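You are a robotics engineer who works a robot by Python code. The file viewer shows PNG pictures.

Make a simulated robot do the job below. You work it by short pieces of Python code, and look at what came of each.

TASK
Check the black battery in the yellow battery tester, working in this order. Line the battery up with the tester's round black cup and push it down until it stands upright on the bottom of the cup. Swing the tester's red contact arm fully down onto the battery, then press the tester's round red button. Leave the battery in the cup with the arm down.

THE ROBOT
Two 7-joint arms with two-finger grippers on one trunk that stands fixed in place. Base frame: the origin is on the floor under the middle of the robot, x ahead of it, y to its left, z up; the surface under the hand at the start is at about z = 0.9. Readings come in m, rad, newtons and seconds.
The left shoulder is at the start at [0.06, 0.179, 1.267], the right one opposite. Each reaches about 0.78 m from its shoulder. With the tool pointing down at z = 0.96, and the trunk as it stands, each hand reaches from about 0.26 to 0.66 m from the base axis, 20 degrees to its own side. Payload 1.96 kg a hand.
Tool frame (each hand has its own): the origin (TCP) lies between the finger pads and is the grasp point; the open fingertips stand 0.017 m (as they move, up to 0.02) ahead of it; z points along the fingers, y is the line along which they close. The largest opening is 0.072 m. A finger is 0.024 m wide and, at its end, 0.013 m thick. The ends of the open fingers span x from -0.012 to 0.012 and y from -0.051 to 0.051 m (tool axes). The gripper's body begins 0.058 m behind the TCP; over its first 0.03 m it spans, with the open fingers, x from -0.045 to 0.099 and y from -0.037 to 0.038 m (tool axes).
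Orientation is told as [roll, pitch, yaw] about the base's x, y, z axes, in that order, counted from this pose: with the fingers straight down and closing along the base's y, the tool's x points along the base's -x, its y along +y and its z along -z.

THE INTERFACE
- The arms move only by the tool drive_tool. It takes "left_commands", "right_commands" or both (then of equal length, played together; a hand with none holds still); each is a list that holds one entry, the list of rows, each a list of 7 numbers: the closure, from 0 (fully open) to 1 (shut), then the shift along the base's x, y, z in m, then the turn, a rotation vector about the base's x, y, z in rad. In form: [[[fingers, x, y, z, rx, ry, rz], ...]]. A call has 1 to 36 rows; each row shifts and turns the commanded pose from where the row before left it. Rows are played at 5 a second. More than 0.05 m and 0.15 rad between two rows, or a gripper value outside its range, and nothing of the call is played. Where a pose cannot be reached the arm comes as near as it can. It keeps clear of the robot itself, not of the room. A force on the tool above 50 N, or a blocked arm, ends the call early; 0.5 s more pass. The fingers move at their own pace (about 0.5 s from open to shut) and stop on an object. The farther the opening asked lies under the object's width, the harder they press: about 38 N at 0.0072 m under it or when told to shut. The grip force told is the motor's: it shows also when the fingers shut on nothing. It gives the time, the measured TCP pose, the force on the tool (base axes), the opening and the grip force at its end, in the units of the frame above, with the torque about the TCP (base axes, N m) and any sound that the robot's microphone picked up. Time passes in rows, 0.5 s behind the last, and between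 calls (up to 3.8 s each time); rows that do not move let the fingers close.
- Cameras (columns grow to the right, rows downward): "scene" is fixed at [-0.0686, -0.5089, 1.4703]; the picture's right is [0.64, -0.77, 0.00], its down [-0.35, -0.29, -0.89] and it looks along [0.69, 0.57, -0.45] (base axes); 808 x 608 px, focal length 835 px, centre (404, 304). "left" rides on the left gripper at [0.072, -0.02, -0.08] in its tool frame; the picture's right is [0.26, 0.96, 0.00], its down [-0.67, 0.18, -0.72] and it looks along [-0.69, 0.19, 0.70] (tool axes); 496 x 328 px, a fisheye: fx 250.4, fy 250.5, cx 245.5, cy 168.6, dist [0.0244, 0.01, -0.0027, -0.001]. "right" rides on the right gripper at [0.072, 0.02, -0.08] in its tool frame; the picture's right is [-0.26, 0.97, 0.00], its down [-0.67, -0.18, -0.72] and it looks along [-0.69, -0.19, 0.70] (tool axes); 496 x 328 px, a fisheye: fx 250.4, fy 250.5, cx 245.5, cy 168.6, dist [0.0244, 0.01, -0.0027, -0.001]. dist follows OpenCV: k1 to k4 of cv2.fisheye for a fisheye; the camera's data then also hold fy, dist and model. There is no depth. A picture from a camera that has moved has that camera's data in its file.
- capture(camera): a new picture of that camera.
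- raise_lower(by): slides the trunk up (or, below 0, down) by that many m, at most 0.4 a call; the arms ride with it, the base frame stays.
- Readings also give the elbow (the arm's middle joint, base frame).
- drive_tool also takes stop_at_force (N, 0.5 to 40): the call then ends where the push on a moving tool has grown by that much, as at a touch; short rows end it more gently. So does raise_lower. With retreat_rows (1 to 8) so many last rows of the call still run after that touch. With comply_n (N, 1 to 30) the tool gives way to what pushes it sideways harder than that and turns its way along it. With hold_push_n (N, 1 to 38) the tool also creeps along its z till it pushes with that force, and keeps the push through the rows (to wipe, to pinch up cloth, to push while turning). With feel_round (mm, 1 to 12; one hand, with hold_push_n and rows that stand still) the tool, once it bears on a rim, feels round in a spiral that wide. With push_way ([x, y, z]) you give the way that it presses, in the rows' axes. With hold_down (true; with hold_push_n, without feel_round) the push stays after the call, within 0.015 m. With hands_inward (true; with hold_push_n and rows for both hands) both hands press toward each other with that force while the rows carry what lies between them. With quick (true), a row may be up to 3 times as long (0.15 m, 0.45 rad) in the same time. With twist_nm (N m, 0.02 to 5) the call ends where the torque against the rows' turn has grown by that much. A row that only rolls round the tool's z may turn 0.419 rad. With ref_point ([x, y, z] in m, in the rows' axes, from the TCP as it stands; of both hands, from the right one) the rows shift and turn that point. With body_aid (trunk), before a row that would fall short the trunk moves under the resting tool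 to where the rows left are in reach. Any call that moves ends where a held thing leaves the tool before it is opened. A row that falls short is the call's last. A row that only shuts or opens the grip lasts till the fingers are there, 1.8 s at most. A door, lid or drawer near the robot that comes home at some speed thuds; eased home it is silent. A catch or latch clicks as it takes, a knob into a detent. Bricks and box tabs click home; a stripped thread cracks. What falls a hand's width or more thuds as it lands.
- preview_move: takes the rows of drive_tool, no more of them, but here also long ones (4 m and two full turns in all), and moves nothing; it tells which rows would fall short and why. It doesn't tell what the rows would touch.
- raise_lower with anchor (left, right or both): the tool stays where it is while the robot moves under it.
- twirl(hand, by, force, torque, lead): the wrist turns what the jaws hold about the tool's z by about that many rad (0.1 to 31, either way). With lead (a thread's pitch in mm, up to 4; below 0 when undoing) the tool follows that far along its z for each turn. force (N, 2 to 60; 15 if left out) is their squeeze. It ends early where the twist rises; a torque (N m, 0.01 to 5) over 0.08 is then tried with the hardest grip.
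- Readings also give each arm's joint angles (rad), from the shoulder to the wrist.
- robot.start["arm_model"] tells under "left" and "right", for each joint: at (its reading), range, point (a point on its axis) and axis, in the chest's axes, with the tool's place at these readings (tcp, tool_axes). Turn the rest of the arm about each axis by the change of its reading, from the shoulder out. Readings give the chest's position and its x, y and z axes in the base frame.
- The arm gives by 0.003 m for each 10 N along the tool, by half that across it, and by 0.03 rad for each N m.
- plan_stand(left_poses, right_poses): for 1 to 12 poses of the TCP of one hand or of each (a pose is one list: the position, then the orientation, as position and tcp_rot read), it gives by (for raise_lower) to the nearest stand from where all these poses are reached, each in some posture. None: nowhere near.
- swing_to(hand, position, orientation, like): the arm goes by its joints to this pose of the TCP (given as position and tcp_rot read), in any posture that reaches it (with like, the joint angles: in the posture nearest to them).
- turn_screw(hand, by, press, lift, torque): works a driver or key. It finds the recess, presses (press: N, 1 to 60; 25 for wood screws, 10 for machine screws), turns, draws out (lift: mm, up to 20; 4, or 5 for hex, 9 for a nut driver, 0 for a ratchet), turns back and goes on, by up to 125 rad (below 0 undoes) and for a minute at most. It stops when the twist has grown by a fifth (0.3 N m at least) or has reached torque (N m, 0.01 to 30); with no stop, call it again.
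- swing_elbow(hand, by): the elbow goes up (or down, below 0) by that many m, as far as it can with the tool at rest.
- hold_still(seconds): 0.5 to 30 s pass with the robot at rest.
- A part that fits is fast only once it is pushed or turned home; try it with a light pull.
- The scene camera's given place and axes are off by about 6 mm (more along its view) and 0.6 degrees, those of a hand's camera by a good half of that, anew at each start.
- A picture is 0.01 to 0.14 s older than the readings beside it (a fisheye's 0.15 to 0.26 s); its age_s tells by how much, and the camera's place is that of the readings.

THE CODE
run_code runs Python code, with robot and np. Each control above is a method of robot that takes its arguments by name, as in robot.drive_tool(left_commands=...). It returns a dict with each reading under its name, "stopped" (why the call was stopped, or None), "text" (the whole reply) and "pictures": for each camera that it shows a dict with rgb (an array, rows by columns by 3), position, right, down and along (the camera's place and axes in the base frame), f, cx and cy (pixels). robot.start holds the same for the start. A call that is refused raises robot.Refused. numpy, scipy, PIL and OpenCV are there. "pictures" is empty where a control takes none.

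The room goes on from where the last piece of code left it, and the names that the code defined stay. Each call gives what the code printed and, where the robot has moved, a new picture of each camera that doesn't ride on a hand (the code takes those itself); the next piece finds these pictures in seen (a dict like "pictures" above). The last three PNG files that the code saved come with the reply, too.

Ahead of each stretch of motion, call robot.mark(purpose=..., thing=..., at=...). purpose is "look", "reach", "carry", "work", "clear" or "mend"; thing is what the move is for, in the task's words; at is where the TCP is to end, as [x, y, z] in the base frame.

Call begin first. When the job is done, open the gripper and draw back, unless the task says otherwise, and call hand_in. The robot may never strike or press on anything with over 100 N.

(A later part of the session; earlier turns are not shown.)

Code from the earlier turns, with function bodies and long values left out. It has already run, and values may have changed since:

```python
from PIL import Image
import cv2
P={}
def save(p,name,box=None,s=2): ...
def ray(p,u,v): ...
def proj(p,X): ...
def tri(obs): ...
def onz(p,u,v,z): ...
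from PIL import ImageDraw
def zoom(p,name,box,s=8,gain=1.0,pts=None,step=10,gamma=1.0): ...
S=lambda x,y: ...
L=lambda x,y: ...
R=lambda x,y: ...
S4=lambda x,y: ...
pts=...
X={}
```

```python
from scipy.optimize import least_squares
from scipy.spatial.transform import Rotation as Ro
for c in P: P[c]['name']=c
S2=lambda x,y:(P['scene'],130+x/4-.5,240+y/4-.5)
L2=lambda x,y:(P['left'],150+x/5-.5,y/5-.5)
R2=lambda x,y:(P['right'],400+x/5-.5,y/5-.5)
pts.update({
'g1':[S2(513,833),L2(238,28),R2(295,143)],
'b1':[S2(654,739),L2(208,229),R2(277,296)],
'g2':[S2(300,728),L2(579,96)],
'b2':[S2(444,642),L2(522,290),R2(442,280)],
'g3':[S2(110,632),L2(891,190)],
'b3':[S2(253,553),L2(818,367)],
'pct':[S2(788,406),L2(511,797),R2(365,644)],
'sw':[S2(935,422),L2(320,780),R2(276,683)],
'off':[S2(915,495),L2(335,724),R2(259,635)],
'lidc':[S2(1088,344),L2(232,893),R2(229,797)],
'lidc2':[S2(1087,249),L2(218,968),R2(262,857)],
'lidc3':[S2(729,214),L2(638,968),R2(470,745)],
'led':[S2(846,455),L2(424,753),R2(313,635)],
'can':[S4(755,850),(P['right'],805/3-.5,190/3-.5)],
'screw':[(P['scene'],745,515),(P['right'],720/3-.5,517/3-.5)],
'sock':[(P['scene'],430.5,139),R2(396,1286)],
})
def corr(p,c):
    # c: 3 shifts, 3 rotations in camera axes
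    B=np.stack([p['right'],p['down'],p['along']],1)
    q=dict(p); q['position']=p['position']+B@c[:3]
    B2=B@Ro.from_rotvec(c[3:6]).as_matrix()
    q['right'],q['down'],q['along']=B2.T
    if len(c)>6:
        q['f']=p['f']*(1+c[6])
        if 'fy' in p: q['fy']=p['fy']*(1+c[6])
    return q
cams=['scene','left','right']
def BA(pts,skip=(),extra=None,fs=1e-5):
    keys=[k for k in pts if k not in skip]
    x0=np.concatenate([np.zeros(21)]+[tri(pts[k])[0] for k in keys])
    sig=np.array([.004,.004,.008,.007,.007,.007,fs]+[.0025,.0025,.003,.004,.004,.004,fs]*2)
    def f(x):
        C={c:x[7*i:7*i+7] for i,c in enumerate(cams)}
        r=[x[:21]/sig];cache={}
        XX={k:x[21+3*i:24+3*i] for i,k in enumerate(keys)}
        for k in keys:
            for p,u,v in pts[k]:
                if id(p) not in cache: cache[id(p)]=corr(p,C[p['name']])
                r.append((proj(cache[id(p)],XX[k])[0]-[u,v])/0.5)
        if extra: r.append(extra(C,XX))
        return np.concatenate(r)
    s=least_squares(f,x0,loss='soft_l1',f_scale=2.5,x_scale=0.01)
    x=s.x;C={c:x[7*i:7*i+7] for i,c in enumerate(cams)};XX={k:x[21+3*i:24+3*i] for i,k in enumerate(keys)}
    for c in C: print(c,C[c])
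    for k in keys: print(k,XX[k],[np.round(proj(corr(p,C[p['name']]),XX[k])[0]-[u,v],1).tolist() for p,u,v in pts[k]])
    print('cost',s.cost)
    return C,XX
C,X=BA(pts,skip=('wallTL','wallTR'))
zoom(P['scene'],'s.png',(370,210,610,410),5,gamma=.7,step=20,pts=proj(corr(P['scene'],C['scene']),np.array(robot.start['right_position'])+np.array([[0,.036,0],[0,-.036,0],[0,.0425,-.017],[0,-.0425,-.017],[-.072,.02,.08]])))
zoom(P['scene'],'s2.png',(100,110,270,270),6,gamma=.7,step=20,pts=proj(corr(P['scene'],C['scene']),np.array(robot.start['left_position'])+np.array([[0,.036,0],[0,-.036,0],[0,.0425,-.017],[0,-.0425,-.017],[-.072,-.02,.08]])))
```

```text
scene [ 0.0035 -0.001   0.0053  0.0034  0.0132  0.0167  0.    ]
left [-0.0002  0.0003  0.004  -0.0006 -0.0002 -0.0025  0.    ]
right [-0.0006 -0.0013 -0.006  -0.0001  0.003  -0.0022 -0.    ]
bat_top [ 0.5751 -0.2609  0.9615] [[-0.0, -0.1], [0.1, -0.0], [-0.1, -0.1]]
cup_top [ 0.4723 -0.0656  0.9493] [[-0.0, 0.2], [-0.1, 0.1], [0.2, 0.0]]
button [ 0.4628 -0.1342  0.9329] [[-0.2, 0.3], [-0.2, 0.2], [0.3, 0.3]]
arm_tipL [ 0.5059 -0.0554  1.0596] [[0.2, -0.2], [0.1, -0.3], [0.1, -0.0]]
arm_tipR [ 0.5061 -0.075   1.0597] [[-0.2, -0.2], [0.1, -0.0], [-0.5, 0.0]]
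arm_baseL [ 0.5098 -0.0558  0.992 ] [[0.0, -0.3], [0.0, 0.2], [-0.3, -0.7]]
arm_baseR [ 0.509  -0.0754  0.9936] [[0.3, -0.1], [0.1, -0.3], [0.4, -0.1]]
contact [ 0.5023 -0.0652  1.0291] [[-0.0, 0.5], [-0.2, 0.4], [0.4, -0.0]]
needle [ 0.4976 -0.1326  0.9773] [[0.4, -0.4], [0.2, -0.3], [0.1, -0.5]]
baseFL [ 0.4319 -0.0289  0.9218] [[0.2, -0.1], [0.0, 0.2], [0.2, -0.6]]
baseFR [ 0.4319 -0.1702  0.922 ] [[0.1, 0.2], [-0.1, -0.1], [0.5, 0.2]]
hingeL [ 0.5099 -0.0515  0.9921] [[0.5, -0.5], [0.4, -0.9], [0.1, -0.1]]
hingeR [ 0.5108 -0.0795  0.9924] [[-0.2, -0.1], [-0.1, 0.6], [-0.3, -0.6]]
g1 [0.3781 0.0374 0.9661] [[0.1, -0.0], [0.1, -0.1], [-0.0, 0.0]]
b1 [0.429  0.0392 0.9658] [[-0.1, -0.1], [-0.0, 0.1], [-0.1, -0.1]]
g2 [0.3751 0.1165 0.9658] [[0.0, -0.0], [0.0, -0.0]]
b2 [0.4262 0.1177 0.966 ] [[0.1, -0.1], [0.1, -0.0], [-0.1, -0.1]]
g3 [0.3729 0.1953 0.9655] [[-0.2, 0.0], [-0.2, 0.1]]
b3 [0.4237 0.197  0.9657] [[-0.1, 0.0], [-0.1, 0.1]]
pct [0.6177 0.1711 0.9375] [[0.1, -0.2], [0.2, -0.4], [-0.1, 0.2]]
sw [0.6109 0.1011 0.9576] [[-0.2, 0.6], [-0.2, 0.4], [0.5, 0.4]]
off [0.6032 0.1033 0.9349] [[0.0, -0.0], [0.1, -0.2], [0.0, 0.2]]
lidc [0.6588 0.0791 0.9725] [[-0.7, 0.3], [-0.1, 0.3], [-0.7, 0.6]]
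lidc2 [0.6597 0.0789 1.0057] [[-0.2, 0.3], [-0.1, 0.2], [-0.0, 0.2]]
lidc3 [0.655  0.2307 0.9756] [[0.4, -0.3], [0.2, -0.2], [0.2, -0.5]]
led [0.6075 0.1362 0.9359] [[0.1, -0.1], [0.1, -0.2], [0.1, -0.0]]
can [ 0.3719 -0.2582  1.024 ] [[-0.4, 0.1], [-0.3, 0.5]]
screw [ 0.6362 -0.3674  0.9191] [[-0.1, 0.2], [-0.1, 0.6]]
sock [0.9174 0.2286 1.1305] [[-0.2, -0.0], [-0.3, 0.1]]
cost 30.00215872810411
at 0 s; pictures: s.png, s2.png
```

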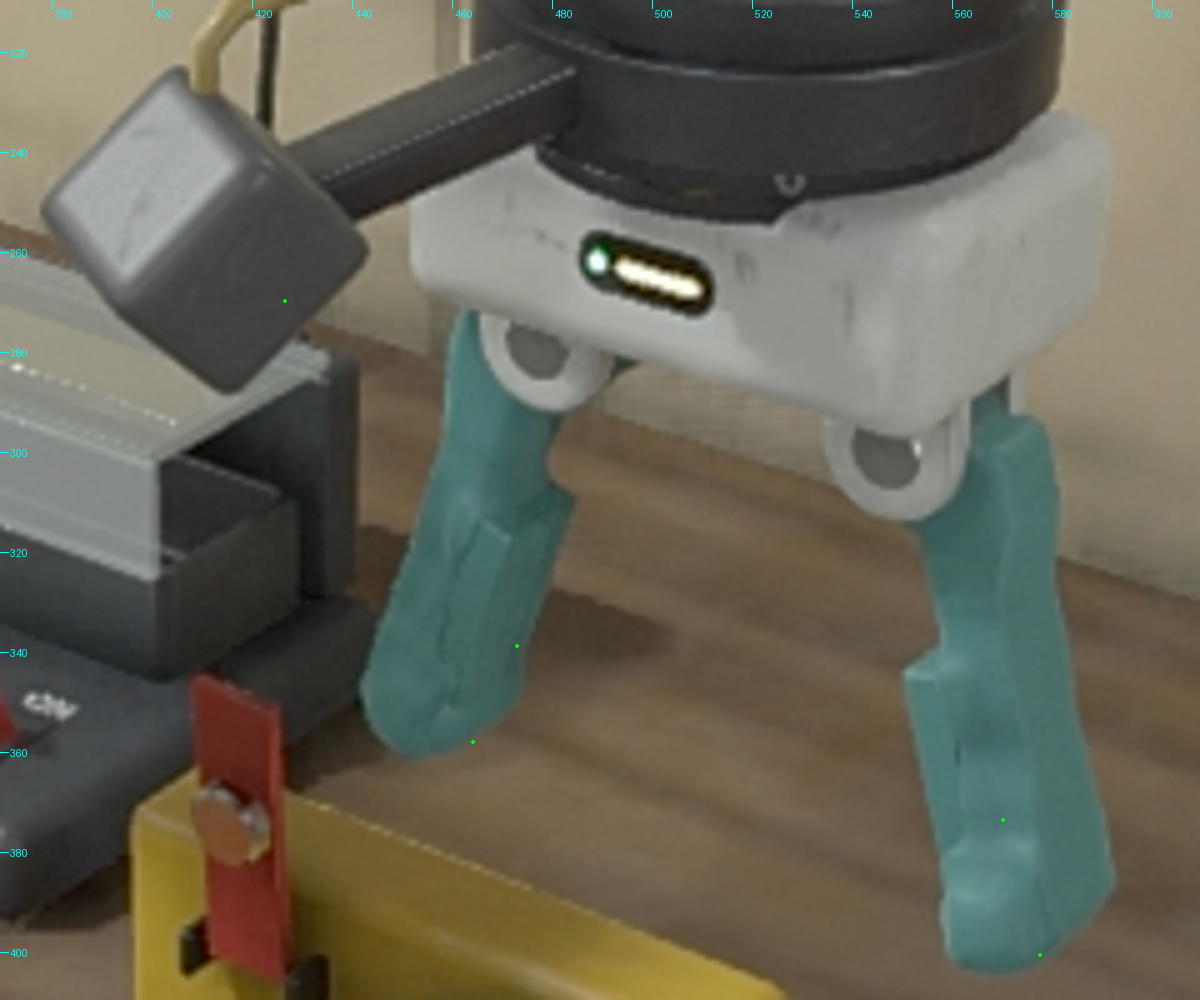

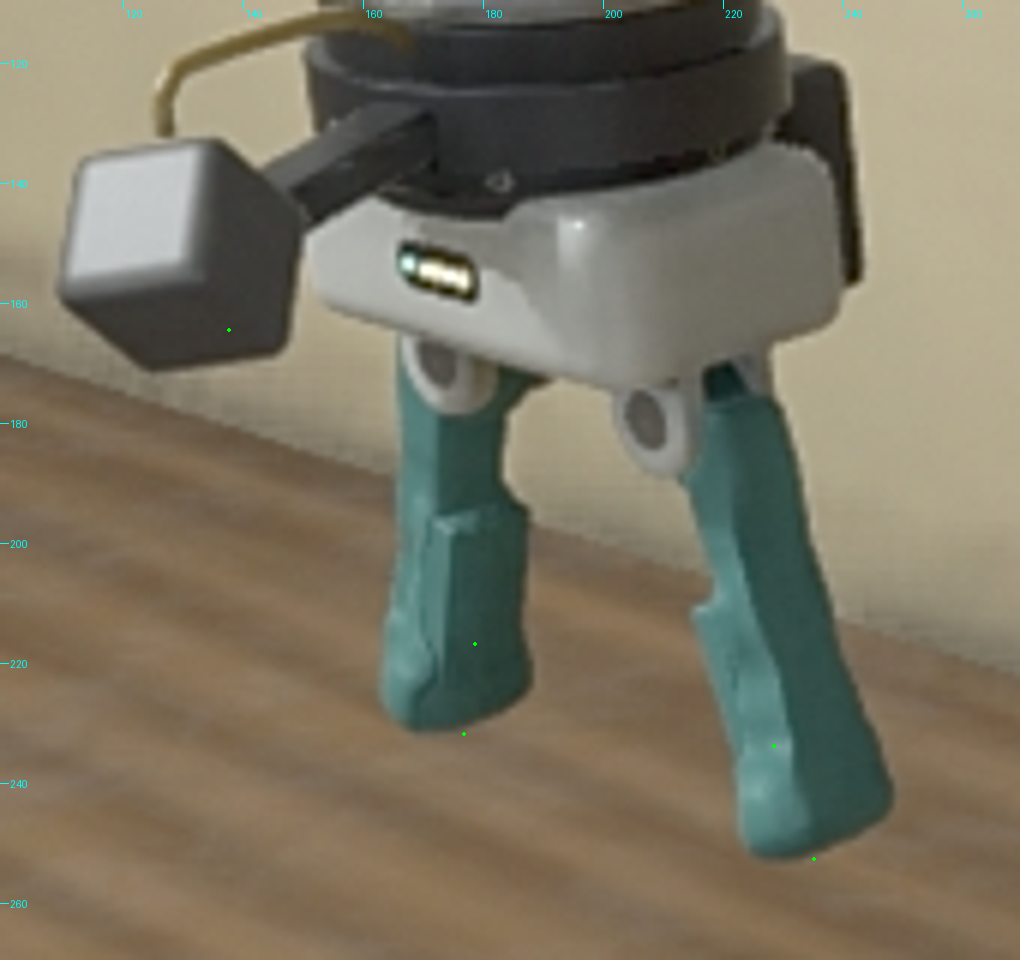

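```python
def circ(c,r,n=36):
    t=np.linspace(0,2*np.pi,n,endpoint=False);return np.array(c)+np.stack([r*np.cos(t),r*np.sin(t),0*t],1)
sc=corr(P['scene'],C['scene'])
b=X['bat_top'];cu=X['cup_top']
zoom(P['scene'],'s.png',(585,450,650,535),10,gamma=.6,pts=proj(sc,np.vstack([circ(b,.0168),circ([b[0],b[1],.902],.0168)])))
zoom(P['scene'],'s2.png',(360,430,470,520),10,gamma=.6,pts=proj(sc,np.vstack([circ(cu,.0187),circ(cu,.0228),circ([cu[0],cu[1],.922],.0228),circ(X['button'],.0105)])))
def rot_of(r,h='right'): return Ro.from_euler('xyz',r[h+'_tcp_rot'])
def ease(n):
    t=np.linspace(0,1,n+1);return t*t*(3-2*t)
def rows_curve(ctrl,rv,n,g):
    # Bezier through control points, eased; rv total turn
    from math import comb
    ctrl=np.array(ctrl,float);m=len(ctrl)-1;s=ease(n)
    B=sum(comb(m,i)*((1-s)**(m-i)*s**i)[:,None]*ctrl[i] for i in range(m+1))
    gs=np.full(n,g) if np.isscalar(g) else g
    return [[float(gs[i]),*map(float,B[i+1]-B[i]),*map(float,np.array(rv)*(s[i+1]-s[i]))] for i in range(n)]
PITCH=np.radians(-25)
RG=Ro.from_euler('xyz',[0,PITCH,0]); tz=RG.apply([0,0,-1])
last=robot.start
p0=np.array(last['right_position'])
G=np.array([b[0],b[1],0.953]); pre=G-0.065*tz
rv=(RG*rot_of(last).inv()).as_rotvec()
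rows=rows_curve([p0,pre-0.13*tz,pre],rv,13,0.0)
print(pre,np.abs(np.array(rows)).max(0))
print(robot.preview_move(right_commands=[rows+[[0,*(G-pre),0,0,0],[1,0,0,.13,0,0,0],[1,cu[0]-G[0],cu[1]-G[1],0,0,0,0],[1,0,0,-.108,0,0,0],[1,.05,0,.09,0,0,0],[1,-.07,-.07,-.12,0,0,0]]])['text'])
```

```text
[ 0.5477 -0.2609  1.0119] [0.     0.0259 0.0023 0.0225 0.0001 0.05   0.    ]
every row is in reach
at 0 s; pictures: scene, s.png, s2.png
```

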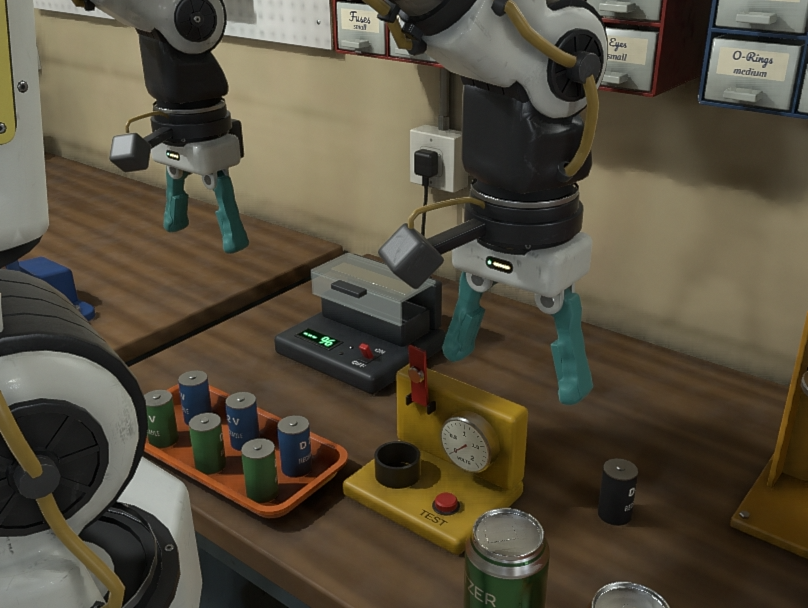

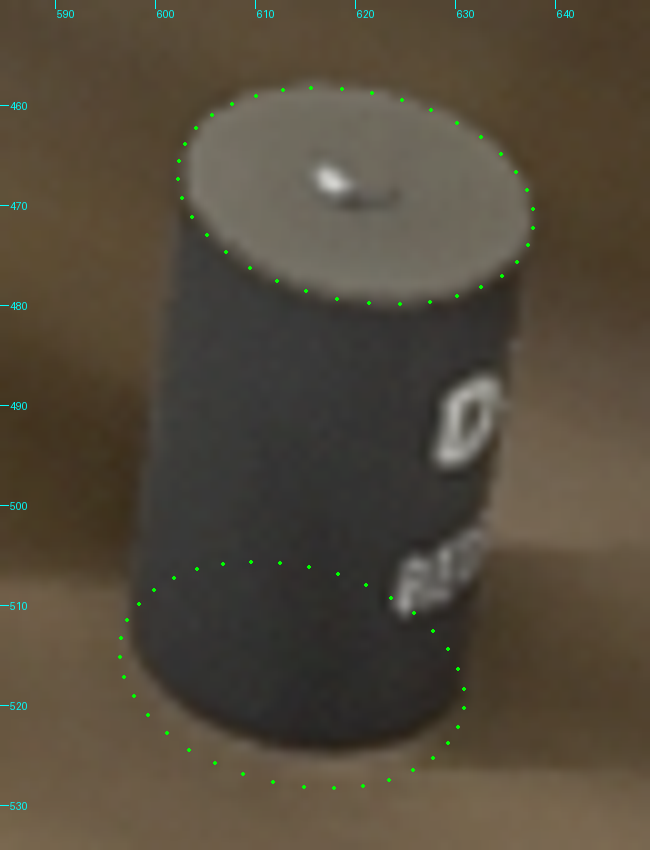

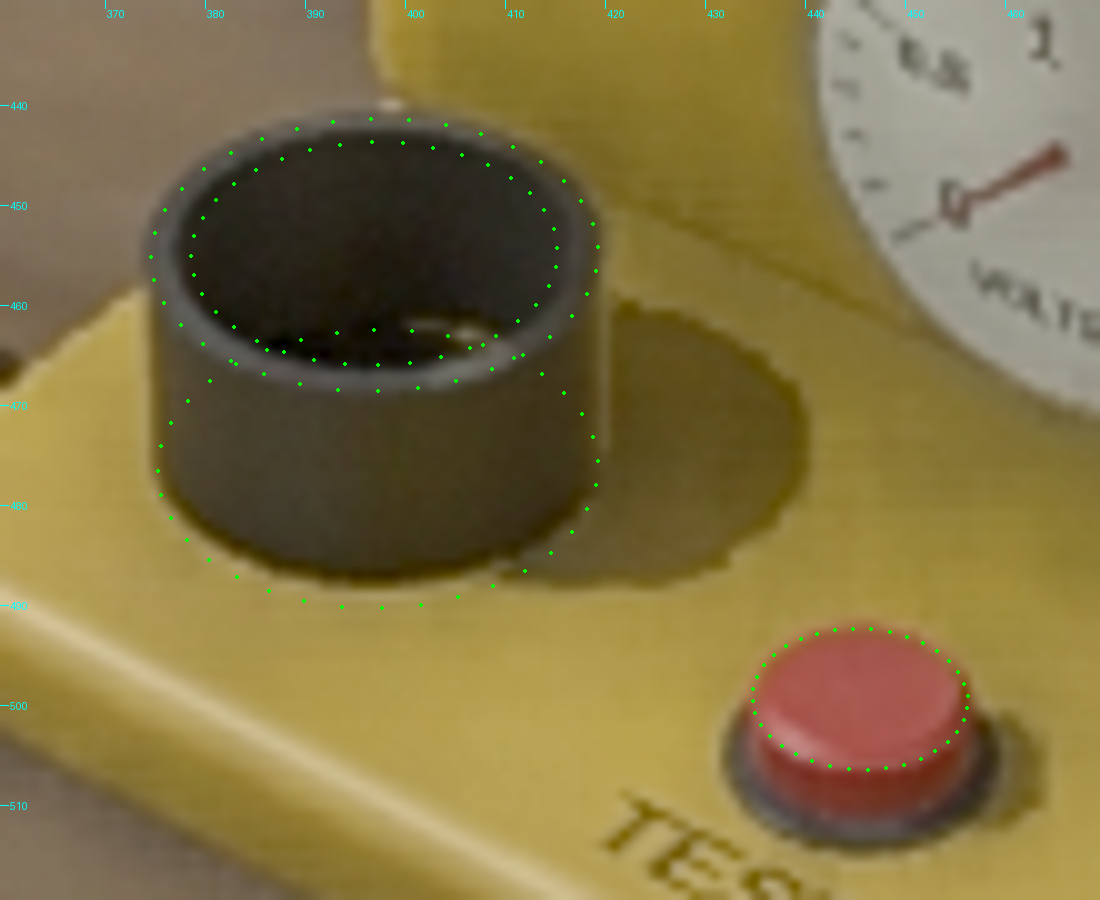

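```python
robot.mark(purpose='reach',thing='black battery',at=G.tolist())
last=robot.drive_tool(right_commands=[rows]);print(last['text'])
def cap(c):
    r=robot.capture(camera=c);p=r['pictures'][c];p['name']=c;return p
R1=cap('right');L1=cap('left');S1=cap('scene');st1=last
rc=corr(R1,C['right'])
zoom(R1,'r.png',(0,0,496,328),3,gamma=.7,step=20,pts=proj(rc,np.vstack([circ(b,.0163),circ([b[0],b[1],.9065],.0163),X['screw'],X['button'],last['right_position']])))
```

```text
time: 3.9
left_position: [0.3899, 0.097, 1.187]
left_tcp_rot: [-0.001, 0.002, -0.003]
left_ft_force: [-0.4, 0.0, 0.7]
left_wrist_torque: [0.02, 0.01, 0.01]
left_width: 0.0723
left_gripper_force: 0.0
left_joint angles: [-0.204, 0.108, 0.04, 2.084, -0.005, 0.948, 0.246]
left_elbow: [0.1232, 0.1632, 1.5334]
right_position: [0.5457, -0.2588, 1.0119]
right_tcp_rot: [0.001, -0.442, -0.006]
right_ft_force: [-0.3, 0.9, -1.2]
right_wrist_torque: [-0.01, 0.0, -0.02]
right_width: 0.072
right_gripper_force: 0.1
right_joint angles: [0.281, 0.803, 0.105, 1.789, 0.161, 0.122, -0.377]
right_elbow: [0.2709, -0.2366, 1.4288]
right joints allow a turn about the tool's z of: [4.363, -3.84]
trunk travel left (down, up): [-0.812, 0.178]
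chest position: [0.0017, -0.0022, 1.2663]
chest axes: [[1.0, 0.0, -0.0018], [0.0, 1.0, 0.0005], [0.0018, -0.0005, 1.0]]
at 4 s; pictures: scene, r.png
```

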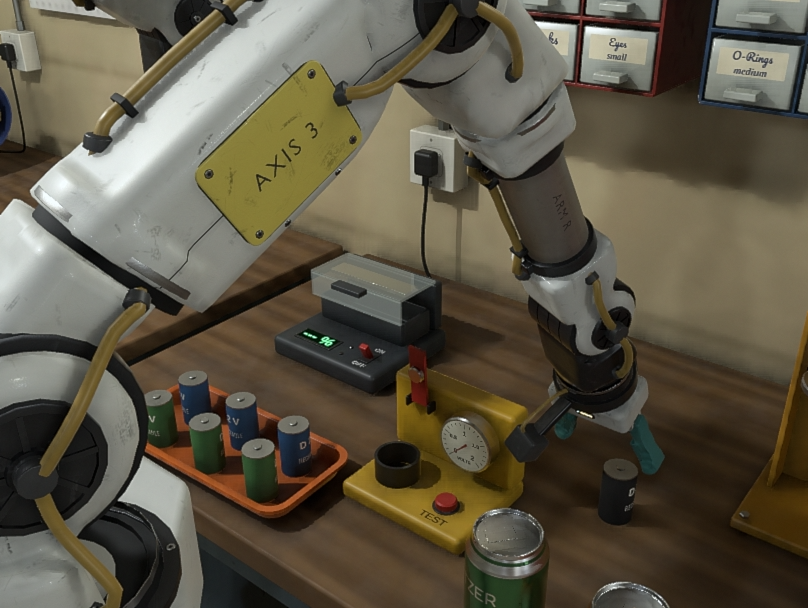

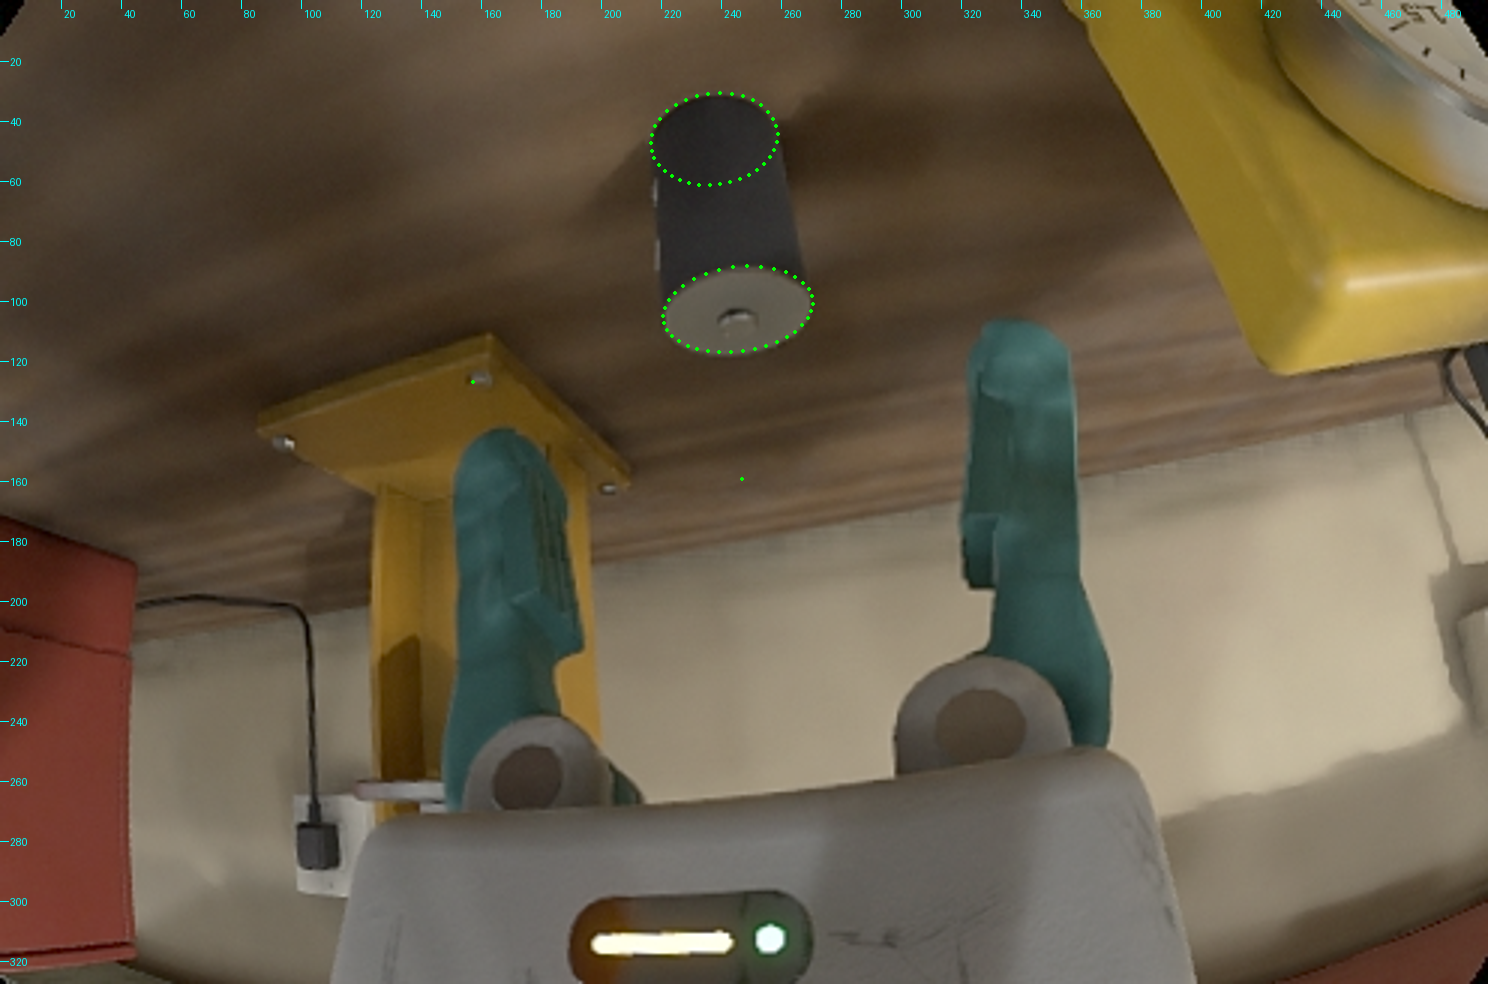

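```python
T0=np.diag([-1.,1,-1])
def tool(st,Y,h='right'):
    return np.array(st[h+'_position'])+np.atleast_2d(Y)@(rot_of(st,h).as_matrix()@T0).T
fp=[[x,s*y,z] for s in(1,-1) for x,y,z in [(0,.036,0),(.012,.036,0),(-.012,.036,0),(0,.044,.017),(.012,.044,.017),(-.012,.044,.017)]]
zoom(R1,'r.png',(130,20,400,328),4,gamma=.7,step=20,pts=proj(rc,tool(st1,fp)))
zoom(S1,'s.png',(490,370,690,540),6,gamma=.7,step=20,pts=proj(corr(S1,C['scene']),tool(st1,fp)))
zoom(L1,'l.png',(0,40,400,328),3,gamma=.7,step=20,pts=proj(corr(L1,C['left']),np.vstack([tool(st1,fp),tool(st1,fp,'left')])))
for p,st in[(P['right'],robot.start),(R1,st1)]:
    M=rot_of(st).as_matrix()@T0
    print(M.T@(p['position']-st['right_position']),M.T@p['along'],M.T@p['right'])
print(robot.capture(camera='right')['text'])
```

```text
[ 0.0713  0.0213 -0.0793] [-0.6916 -0.1888  0.6972] [-0.2637  0.9646 -0.0005]
[ 0.0716  0.019  -0.0803] [-0.69   -0.1869  0.6993] [-0.2611  0.9652  0.0003]
taken
at 4 s; pictures: r.png, s.png, l.png
```

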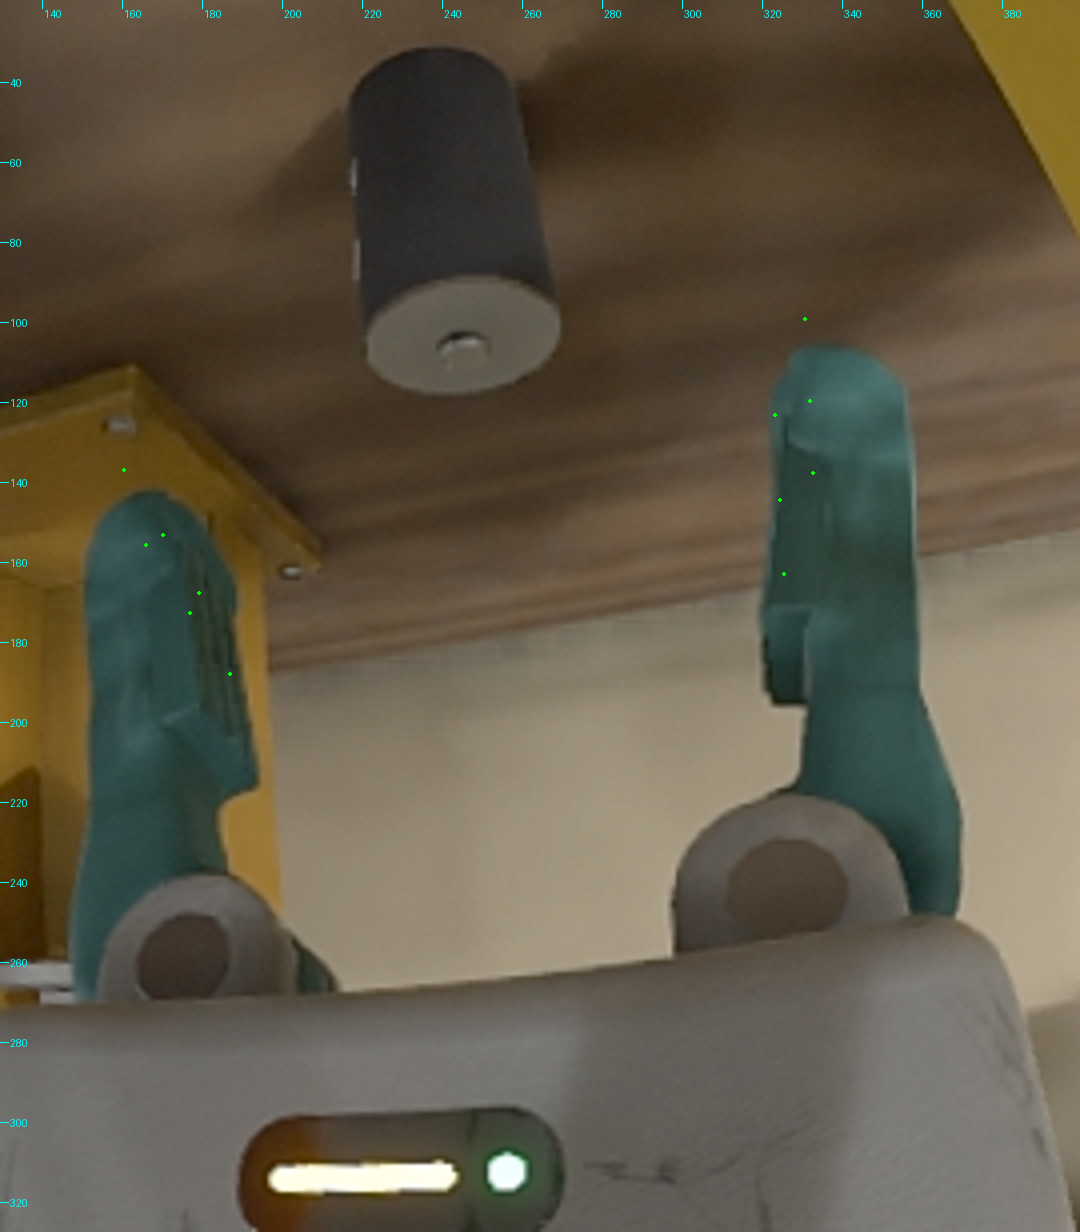

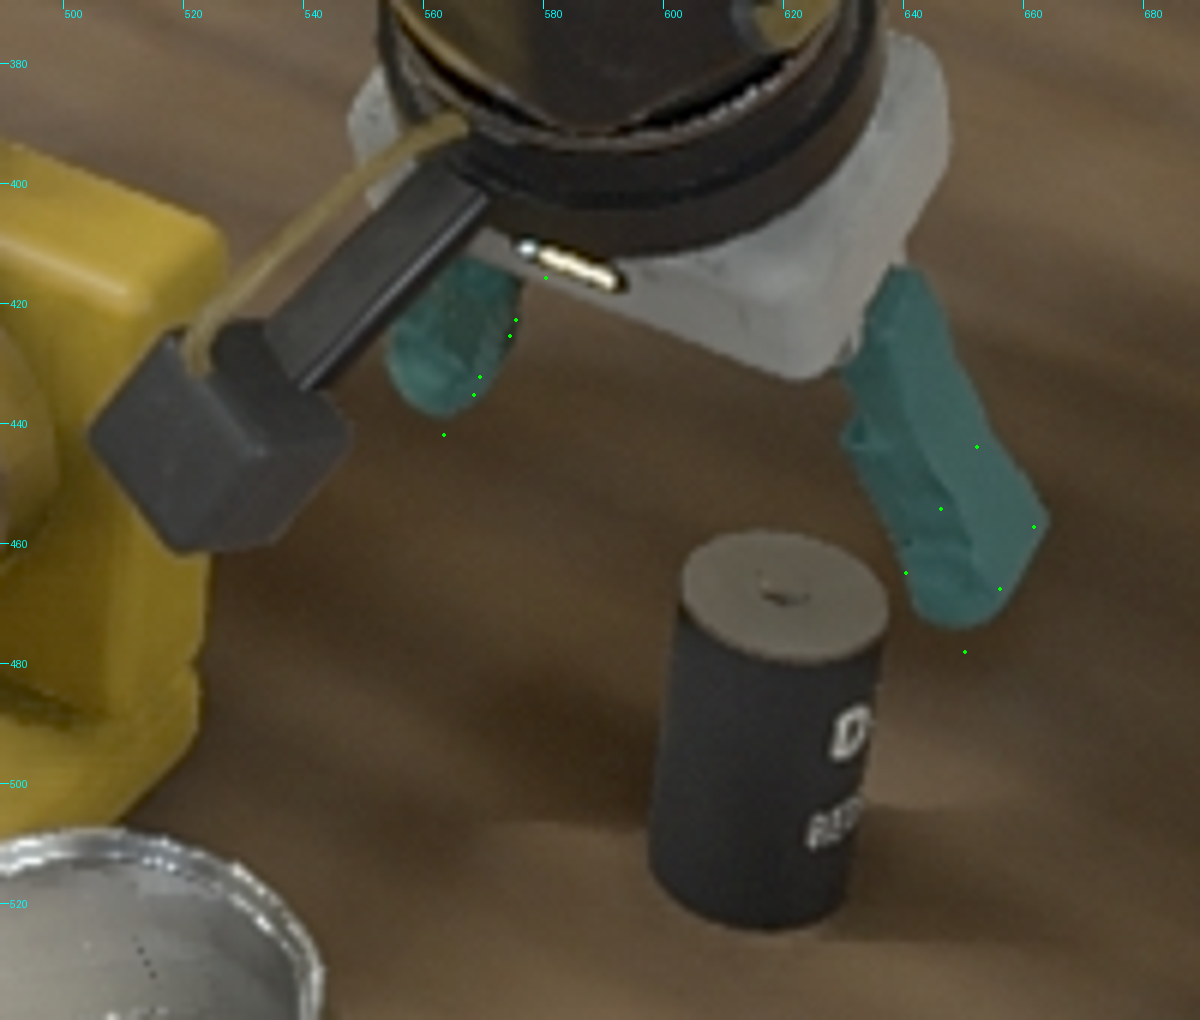

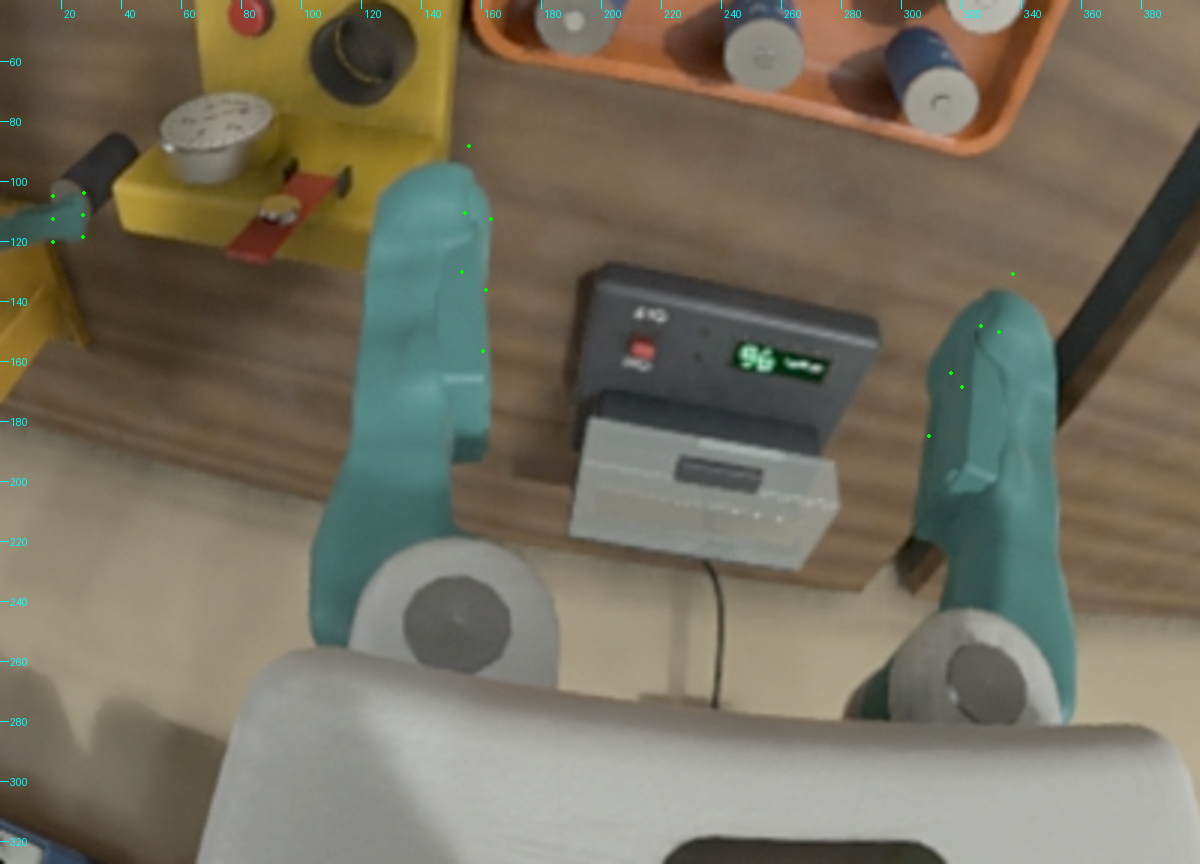

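```python
G=np.array([b[0],b[1],0.954])
robot.mark(purpose='reach',thing='black battery',at=G.tolist())
d=np.array([0.0287,-0.0012,-0.058])
rows=rows_curve([0*d,d],[0,0,0],7,np.linspace(0.03,0.25,7))+[[0.72,0,0,0,0,0,0]]
last=robot.drive_tool(right_commands=[rows]);print(last['text'])
R2_=cap('right');L2_=cap('left');S2_=cap('scene');st2=last
bm=np.vstack([circ(b,.0163),circ([b[0],b[1],.9065],.0163)])
zoom(R2_,'r.png',(130,20,400,328),4,gamma=.7,step=20,pts=proj(corr(R2_,C['right']),bm))
zoom(S2_,'s.png',(490,370,690,540),6,gamma=.7,step=20,pts=proj(corr(S2_,C['scene']),bm))
```

```text
time: 6.6
left_position: [0.39, 0.097, 1.187]
left_tcp_rot: [0.001, 0.002, -0.003]
left_ft_force: [0.1, 0.5, -0.9]
left_wrist_torque: [-0.01, 0.04, -0.02]
left_width: 0.0723
left_gripper_force: 0.0
left_joint angles: [-0.204, 0.108, 0.04, 2.086, -0.005, 0.948, 0.246]
left_elbow: [0.1232, 0.1632, 1.5334]
right_position: [0.5766, -0.2589, 0.9525]
right_tcp_rot: [0.006, -0.439, -0.007]
right_ft_force: [-0.2, 0.0, -0.5]
right_wrist_torque: [0.02, 0.01, -0.01]
right_width: 0.0327
right_gripper_force: 38.0
right_joint angles: [0.262, 1.042, 0.098, 1.56, 0.152, 0.112, -0.375]
right_elbow: [0.3038, -0.2393, 1.3735]
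right joints allow a turn about the tool's z of: [4.189, -3.84]
trunk travel left (down, up): [-0.812, 0.178]
chest position: [0.0019, -0.0023, 1.2663]
chest axes: [[1.0, 0.0, -0.002], [0.0, 1.0, 0.0005], [0.002, -0.0005, 1.0]]
at 7 s; pictures: scene, r.png, s.png
```

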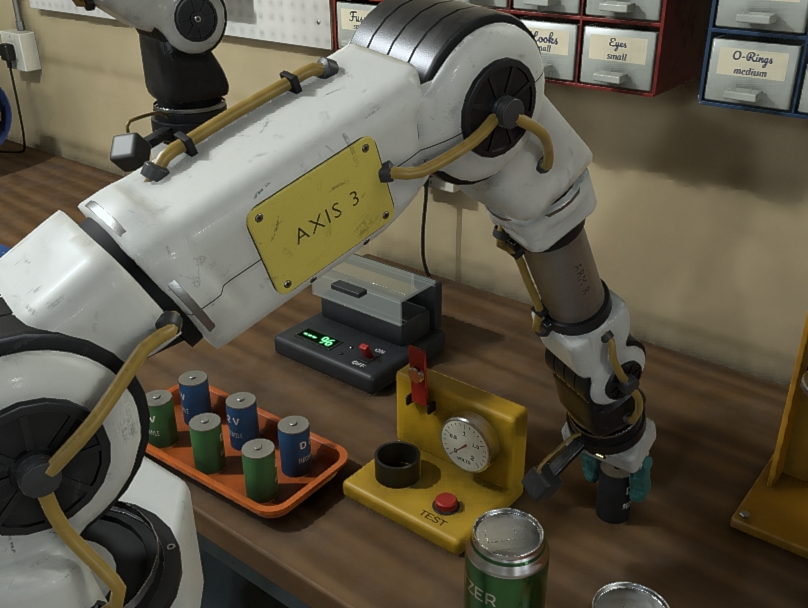

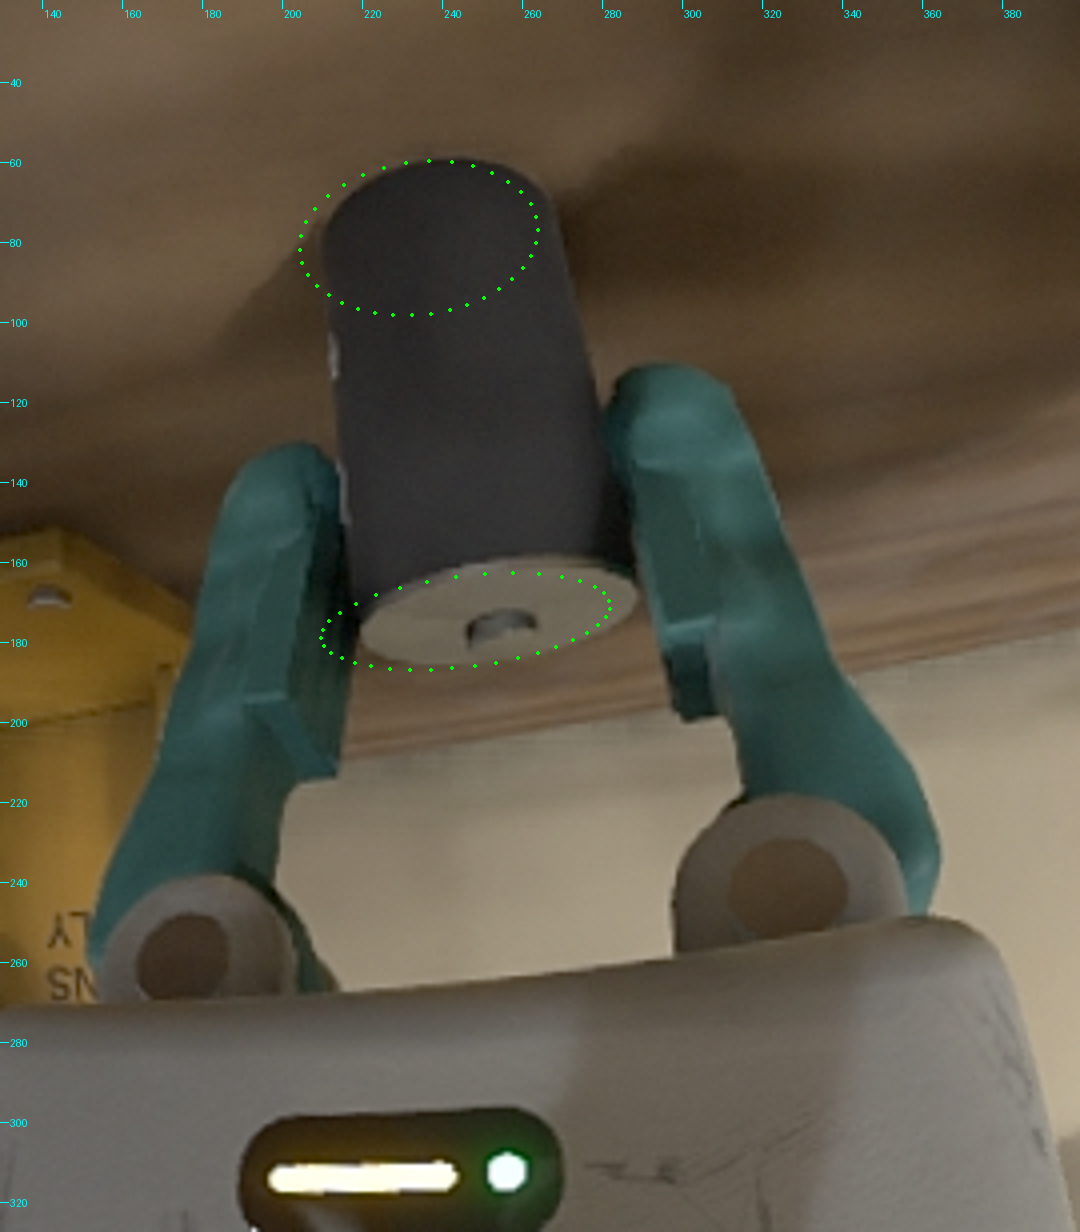

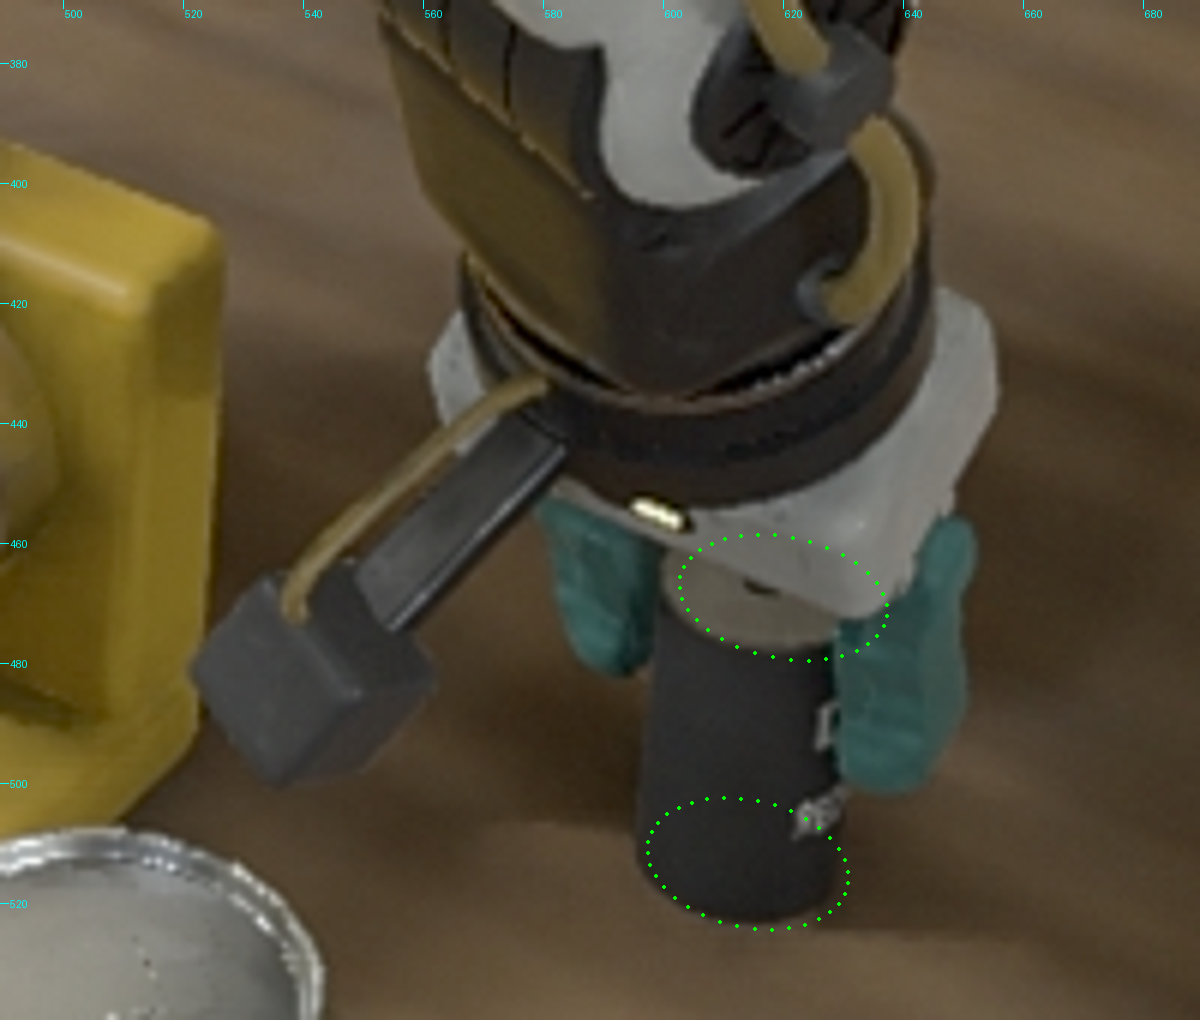

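```python
p0=np.array([0.5760,-0.2588,0.9528])
H=np.array([0.4725,-0.0660,1.010])
ctrl=[p0,[0.575,-0.259,1.08],[0.50,-0.255,1.12],[0.44,-0.13,1.10],[0.468,-0.066,1.06],H]
rows=rows_curve(ctrl,[-0.004,0,0],17,0.72)
fine=p0+np.cumsum(np.array(rows_curve(ctrl,[0,0,0],200,0))[:,1:4],0)
boxes={'wall':([.513,-.178,.9],[.55,-.022,1.018]),'arm':([.5,-.08,.985],[.513,-.05,1.062]),'gauge':([.493,-.165,.945],[.52,-.1,1.01]),'can':([.337,-.293,.9],[.407,-.223,1.026]),'cup':([.449,-.089,.9],[.496,-.042,.95])}
M=RG.as_matrix()@T0
import itertools
def grid(lo,hi,n=5): return np.array(list(itertools.product(*[np.linspace(a,c,n) for a,c in zip(lo,hi)])))
body=np.vstack([circ([0,0,z],.0165) for z in(-.046,-.03,-.015,0)]+[grid([-.012,-.034,-.058],[.012,.034,.02])@M.T,grid([-.045,-.04,-.13],[.035,.04,-.058])@M.T,grid([.06,0,-.115],[.105,.045,-.063])@M.T])
allp=(fine[:,None]+body[None]).reshape(-1,3)
for k,(lo,hi) in boxes.items():
    dd=np.linalg.norm(np.maximum(0,np.maximum(np.array(lo)-allp,allp-np.array(hi))),axis=1);print(k,dd.min(),fine[dd.argmin()//len(body)])
print(p0+np.cumsum(np.array(rows)[:,1:4],0))
print(robot.preview_move(right_commands=[rows])['text'])
```

```text
wall 0.021171941320746235 [ 0.4725 -0.066   1.01  ]
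arm 0.008171941320746223 [ 0.4725 -0.066   1.01  ]
gauge 0.001171941320746217 [ 0.4725 -0.066   1.01  ]
can 0.024748400140834438 [ 0.5754 -0.2588  0.9684]
cup 0.014000000000000012 [ 0.4725 -0.066   1.01  ]
[[ 0.5759 -0.2588  0.9591]
 [ 0.5748 -0.2587  0.9759]
 [ 0.5711 -0.258   0.9995]
 [ 0.5632 -0.2555  1.0255]
 [ 0.5506 -0.2492  1.0501]
 [ 0.5341 -0.2375  1.07  ]
 [ 0.5155 -0.2192  1.0833]
 [ 0.4975 -0.195   1.0892]
 [ 0.4825 -0.1669  1.0881]
 [ 0.4723 -0.1383  1.0811]
 [ 0.4671 -0.1125  1.07  ]
 [ 0.466  -0.0921  1.0566]
 [ 0.4675 -0.0781  1.0427]
 [ 0.4696 -0.0703  1.0299]
 [ 0.4714 -0.0669  1.0194]
 [ 0.4723 -0.0661  1.0125]
 [ 0.4725 -0.066   1.01  ]]
every row is in reach
at 7 s; pictures: scene
```

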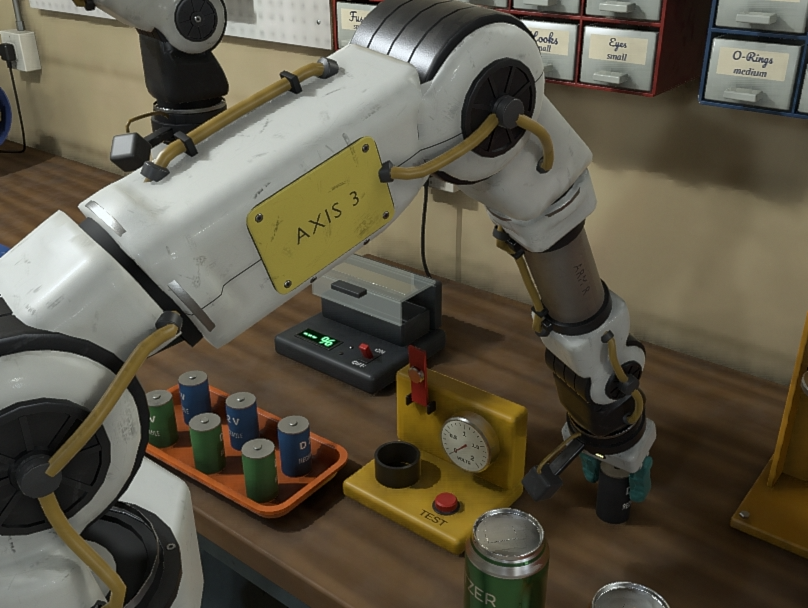

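```python
robot.mark(purpose='carry',thing='black battery',at=[0.4725,-0.066,0.972])
last=robot.drive_tool(right_commands=[rows]);print(last['text'])
R3=cap('right');L3=cap('left');S3=cap('scene');st3=last
t=np.array(last['right_position'])
cm=np.vstack([circ(cu,.0232),circ([cu[0],cu[1],.925],.0232)])
bm=np.vstack([circ(t+[-.001,0,.009],.0163),circ(t+[-.001,0,-.046],.0163)])
zoom(R3,'r.png',(130,0,400,240),5,gamma=.6,step=20,pts=proj(corr(R3,C['right']),np.vstack([cm,bm])))
zoom(S3,'s.png',(330,335,490,520),6,gamma=.6,step=20,pts=proj(corr(S3,C['scene']),np.vstack([cm,bm])))
zoom(L3,'l.png',(40,10,160,135),9,gamma=.6,step=20,pts=proj(corr(L3,C['left']),np.vstack([cm,bm])))
```

```text
time: 10.8
left_position: [0.3901, 0.0978, 1.1869]
left_tcp_rot: [-0.001, 0.002, -0.003]
left_ft_force: [0.5, 0.5, 0.0]
left_wrist_torque: [-0.02, -0.04, 0.04]
left_width: 0.0723
left_gripper_force: 0.0
left_joint angles: [-0.204, 0.11, 0.04, 2.084, -0.005, 0.948, 0.246]
left_elbow: [0.1232, 0.1632, 1.5334]
right_position: [0.4721, -0.067, 1.0115]
right_tcp_rot: [-0.004, -0.436, -0.002]
right_ft_force: [-0.4, 0.2, -2.5]
right_wrist_torque: [0.01, -0.03, 0.0]
right_width: 0.0327
right_gripper_force: 38.2
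right_joint angles: [-0.574, 0.693, -0.265, 2.066, 0.202, -0.005, 0.202]
right_elbow: [0.2331, -0.079, 1.4549]
right joints allow a turn about the tool's z of: [4.189, -5.061]
trunk travel left (down, up): [-0.812, 0.178]
chest position: [0.0022, 0.0001, 1.2661]
chest axes: [[1.0, 0.0, -0.0018], [0.0, 1.0, -0.0002], [0.0018, 0.0002, 1.0]]
at 11 s; pictures: scene, r.png, s.png, l.png
```

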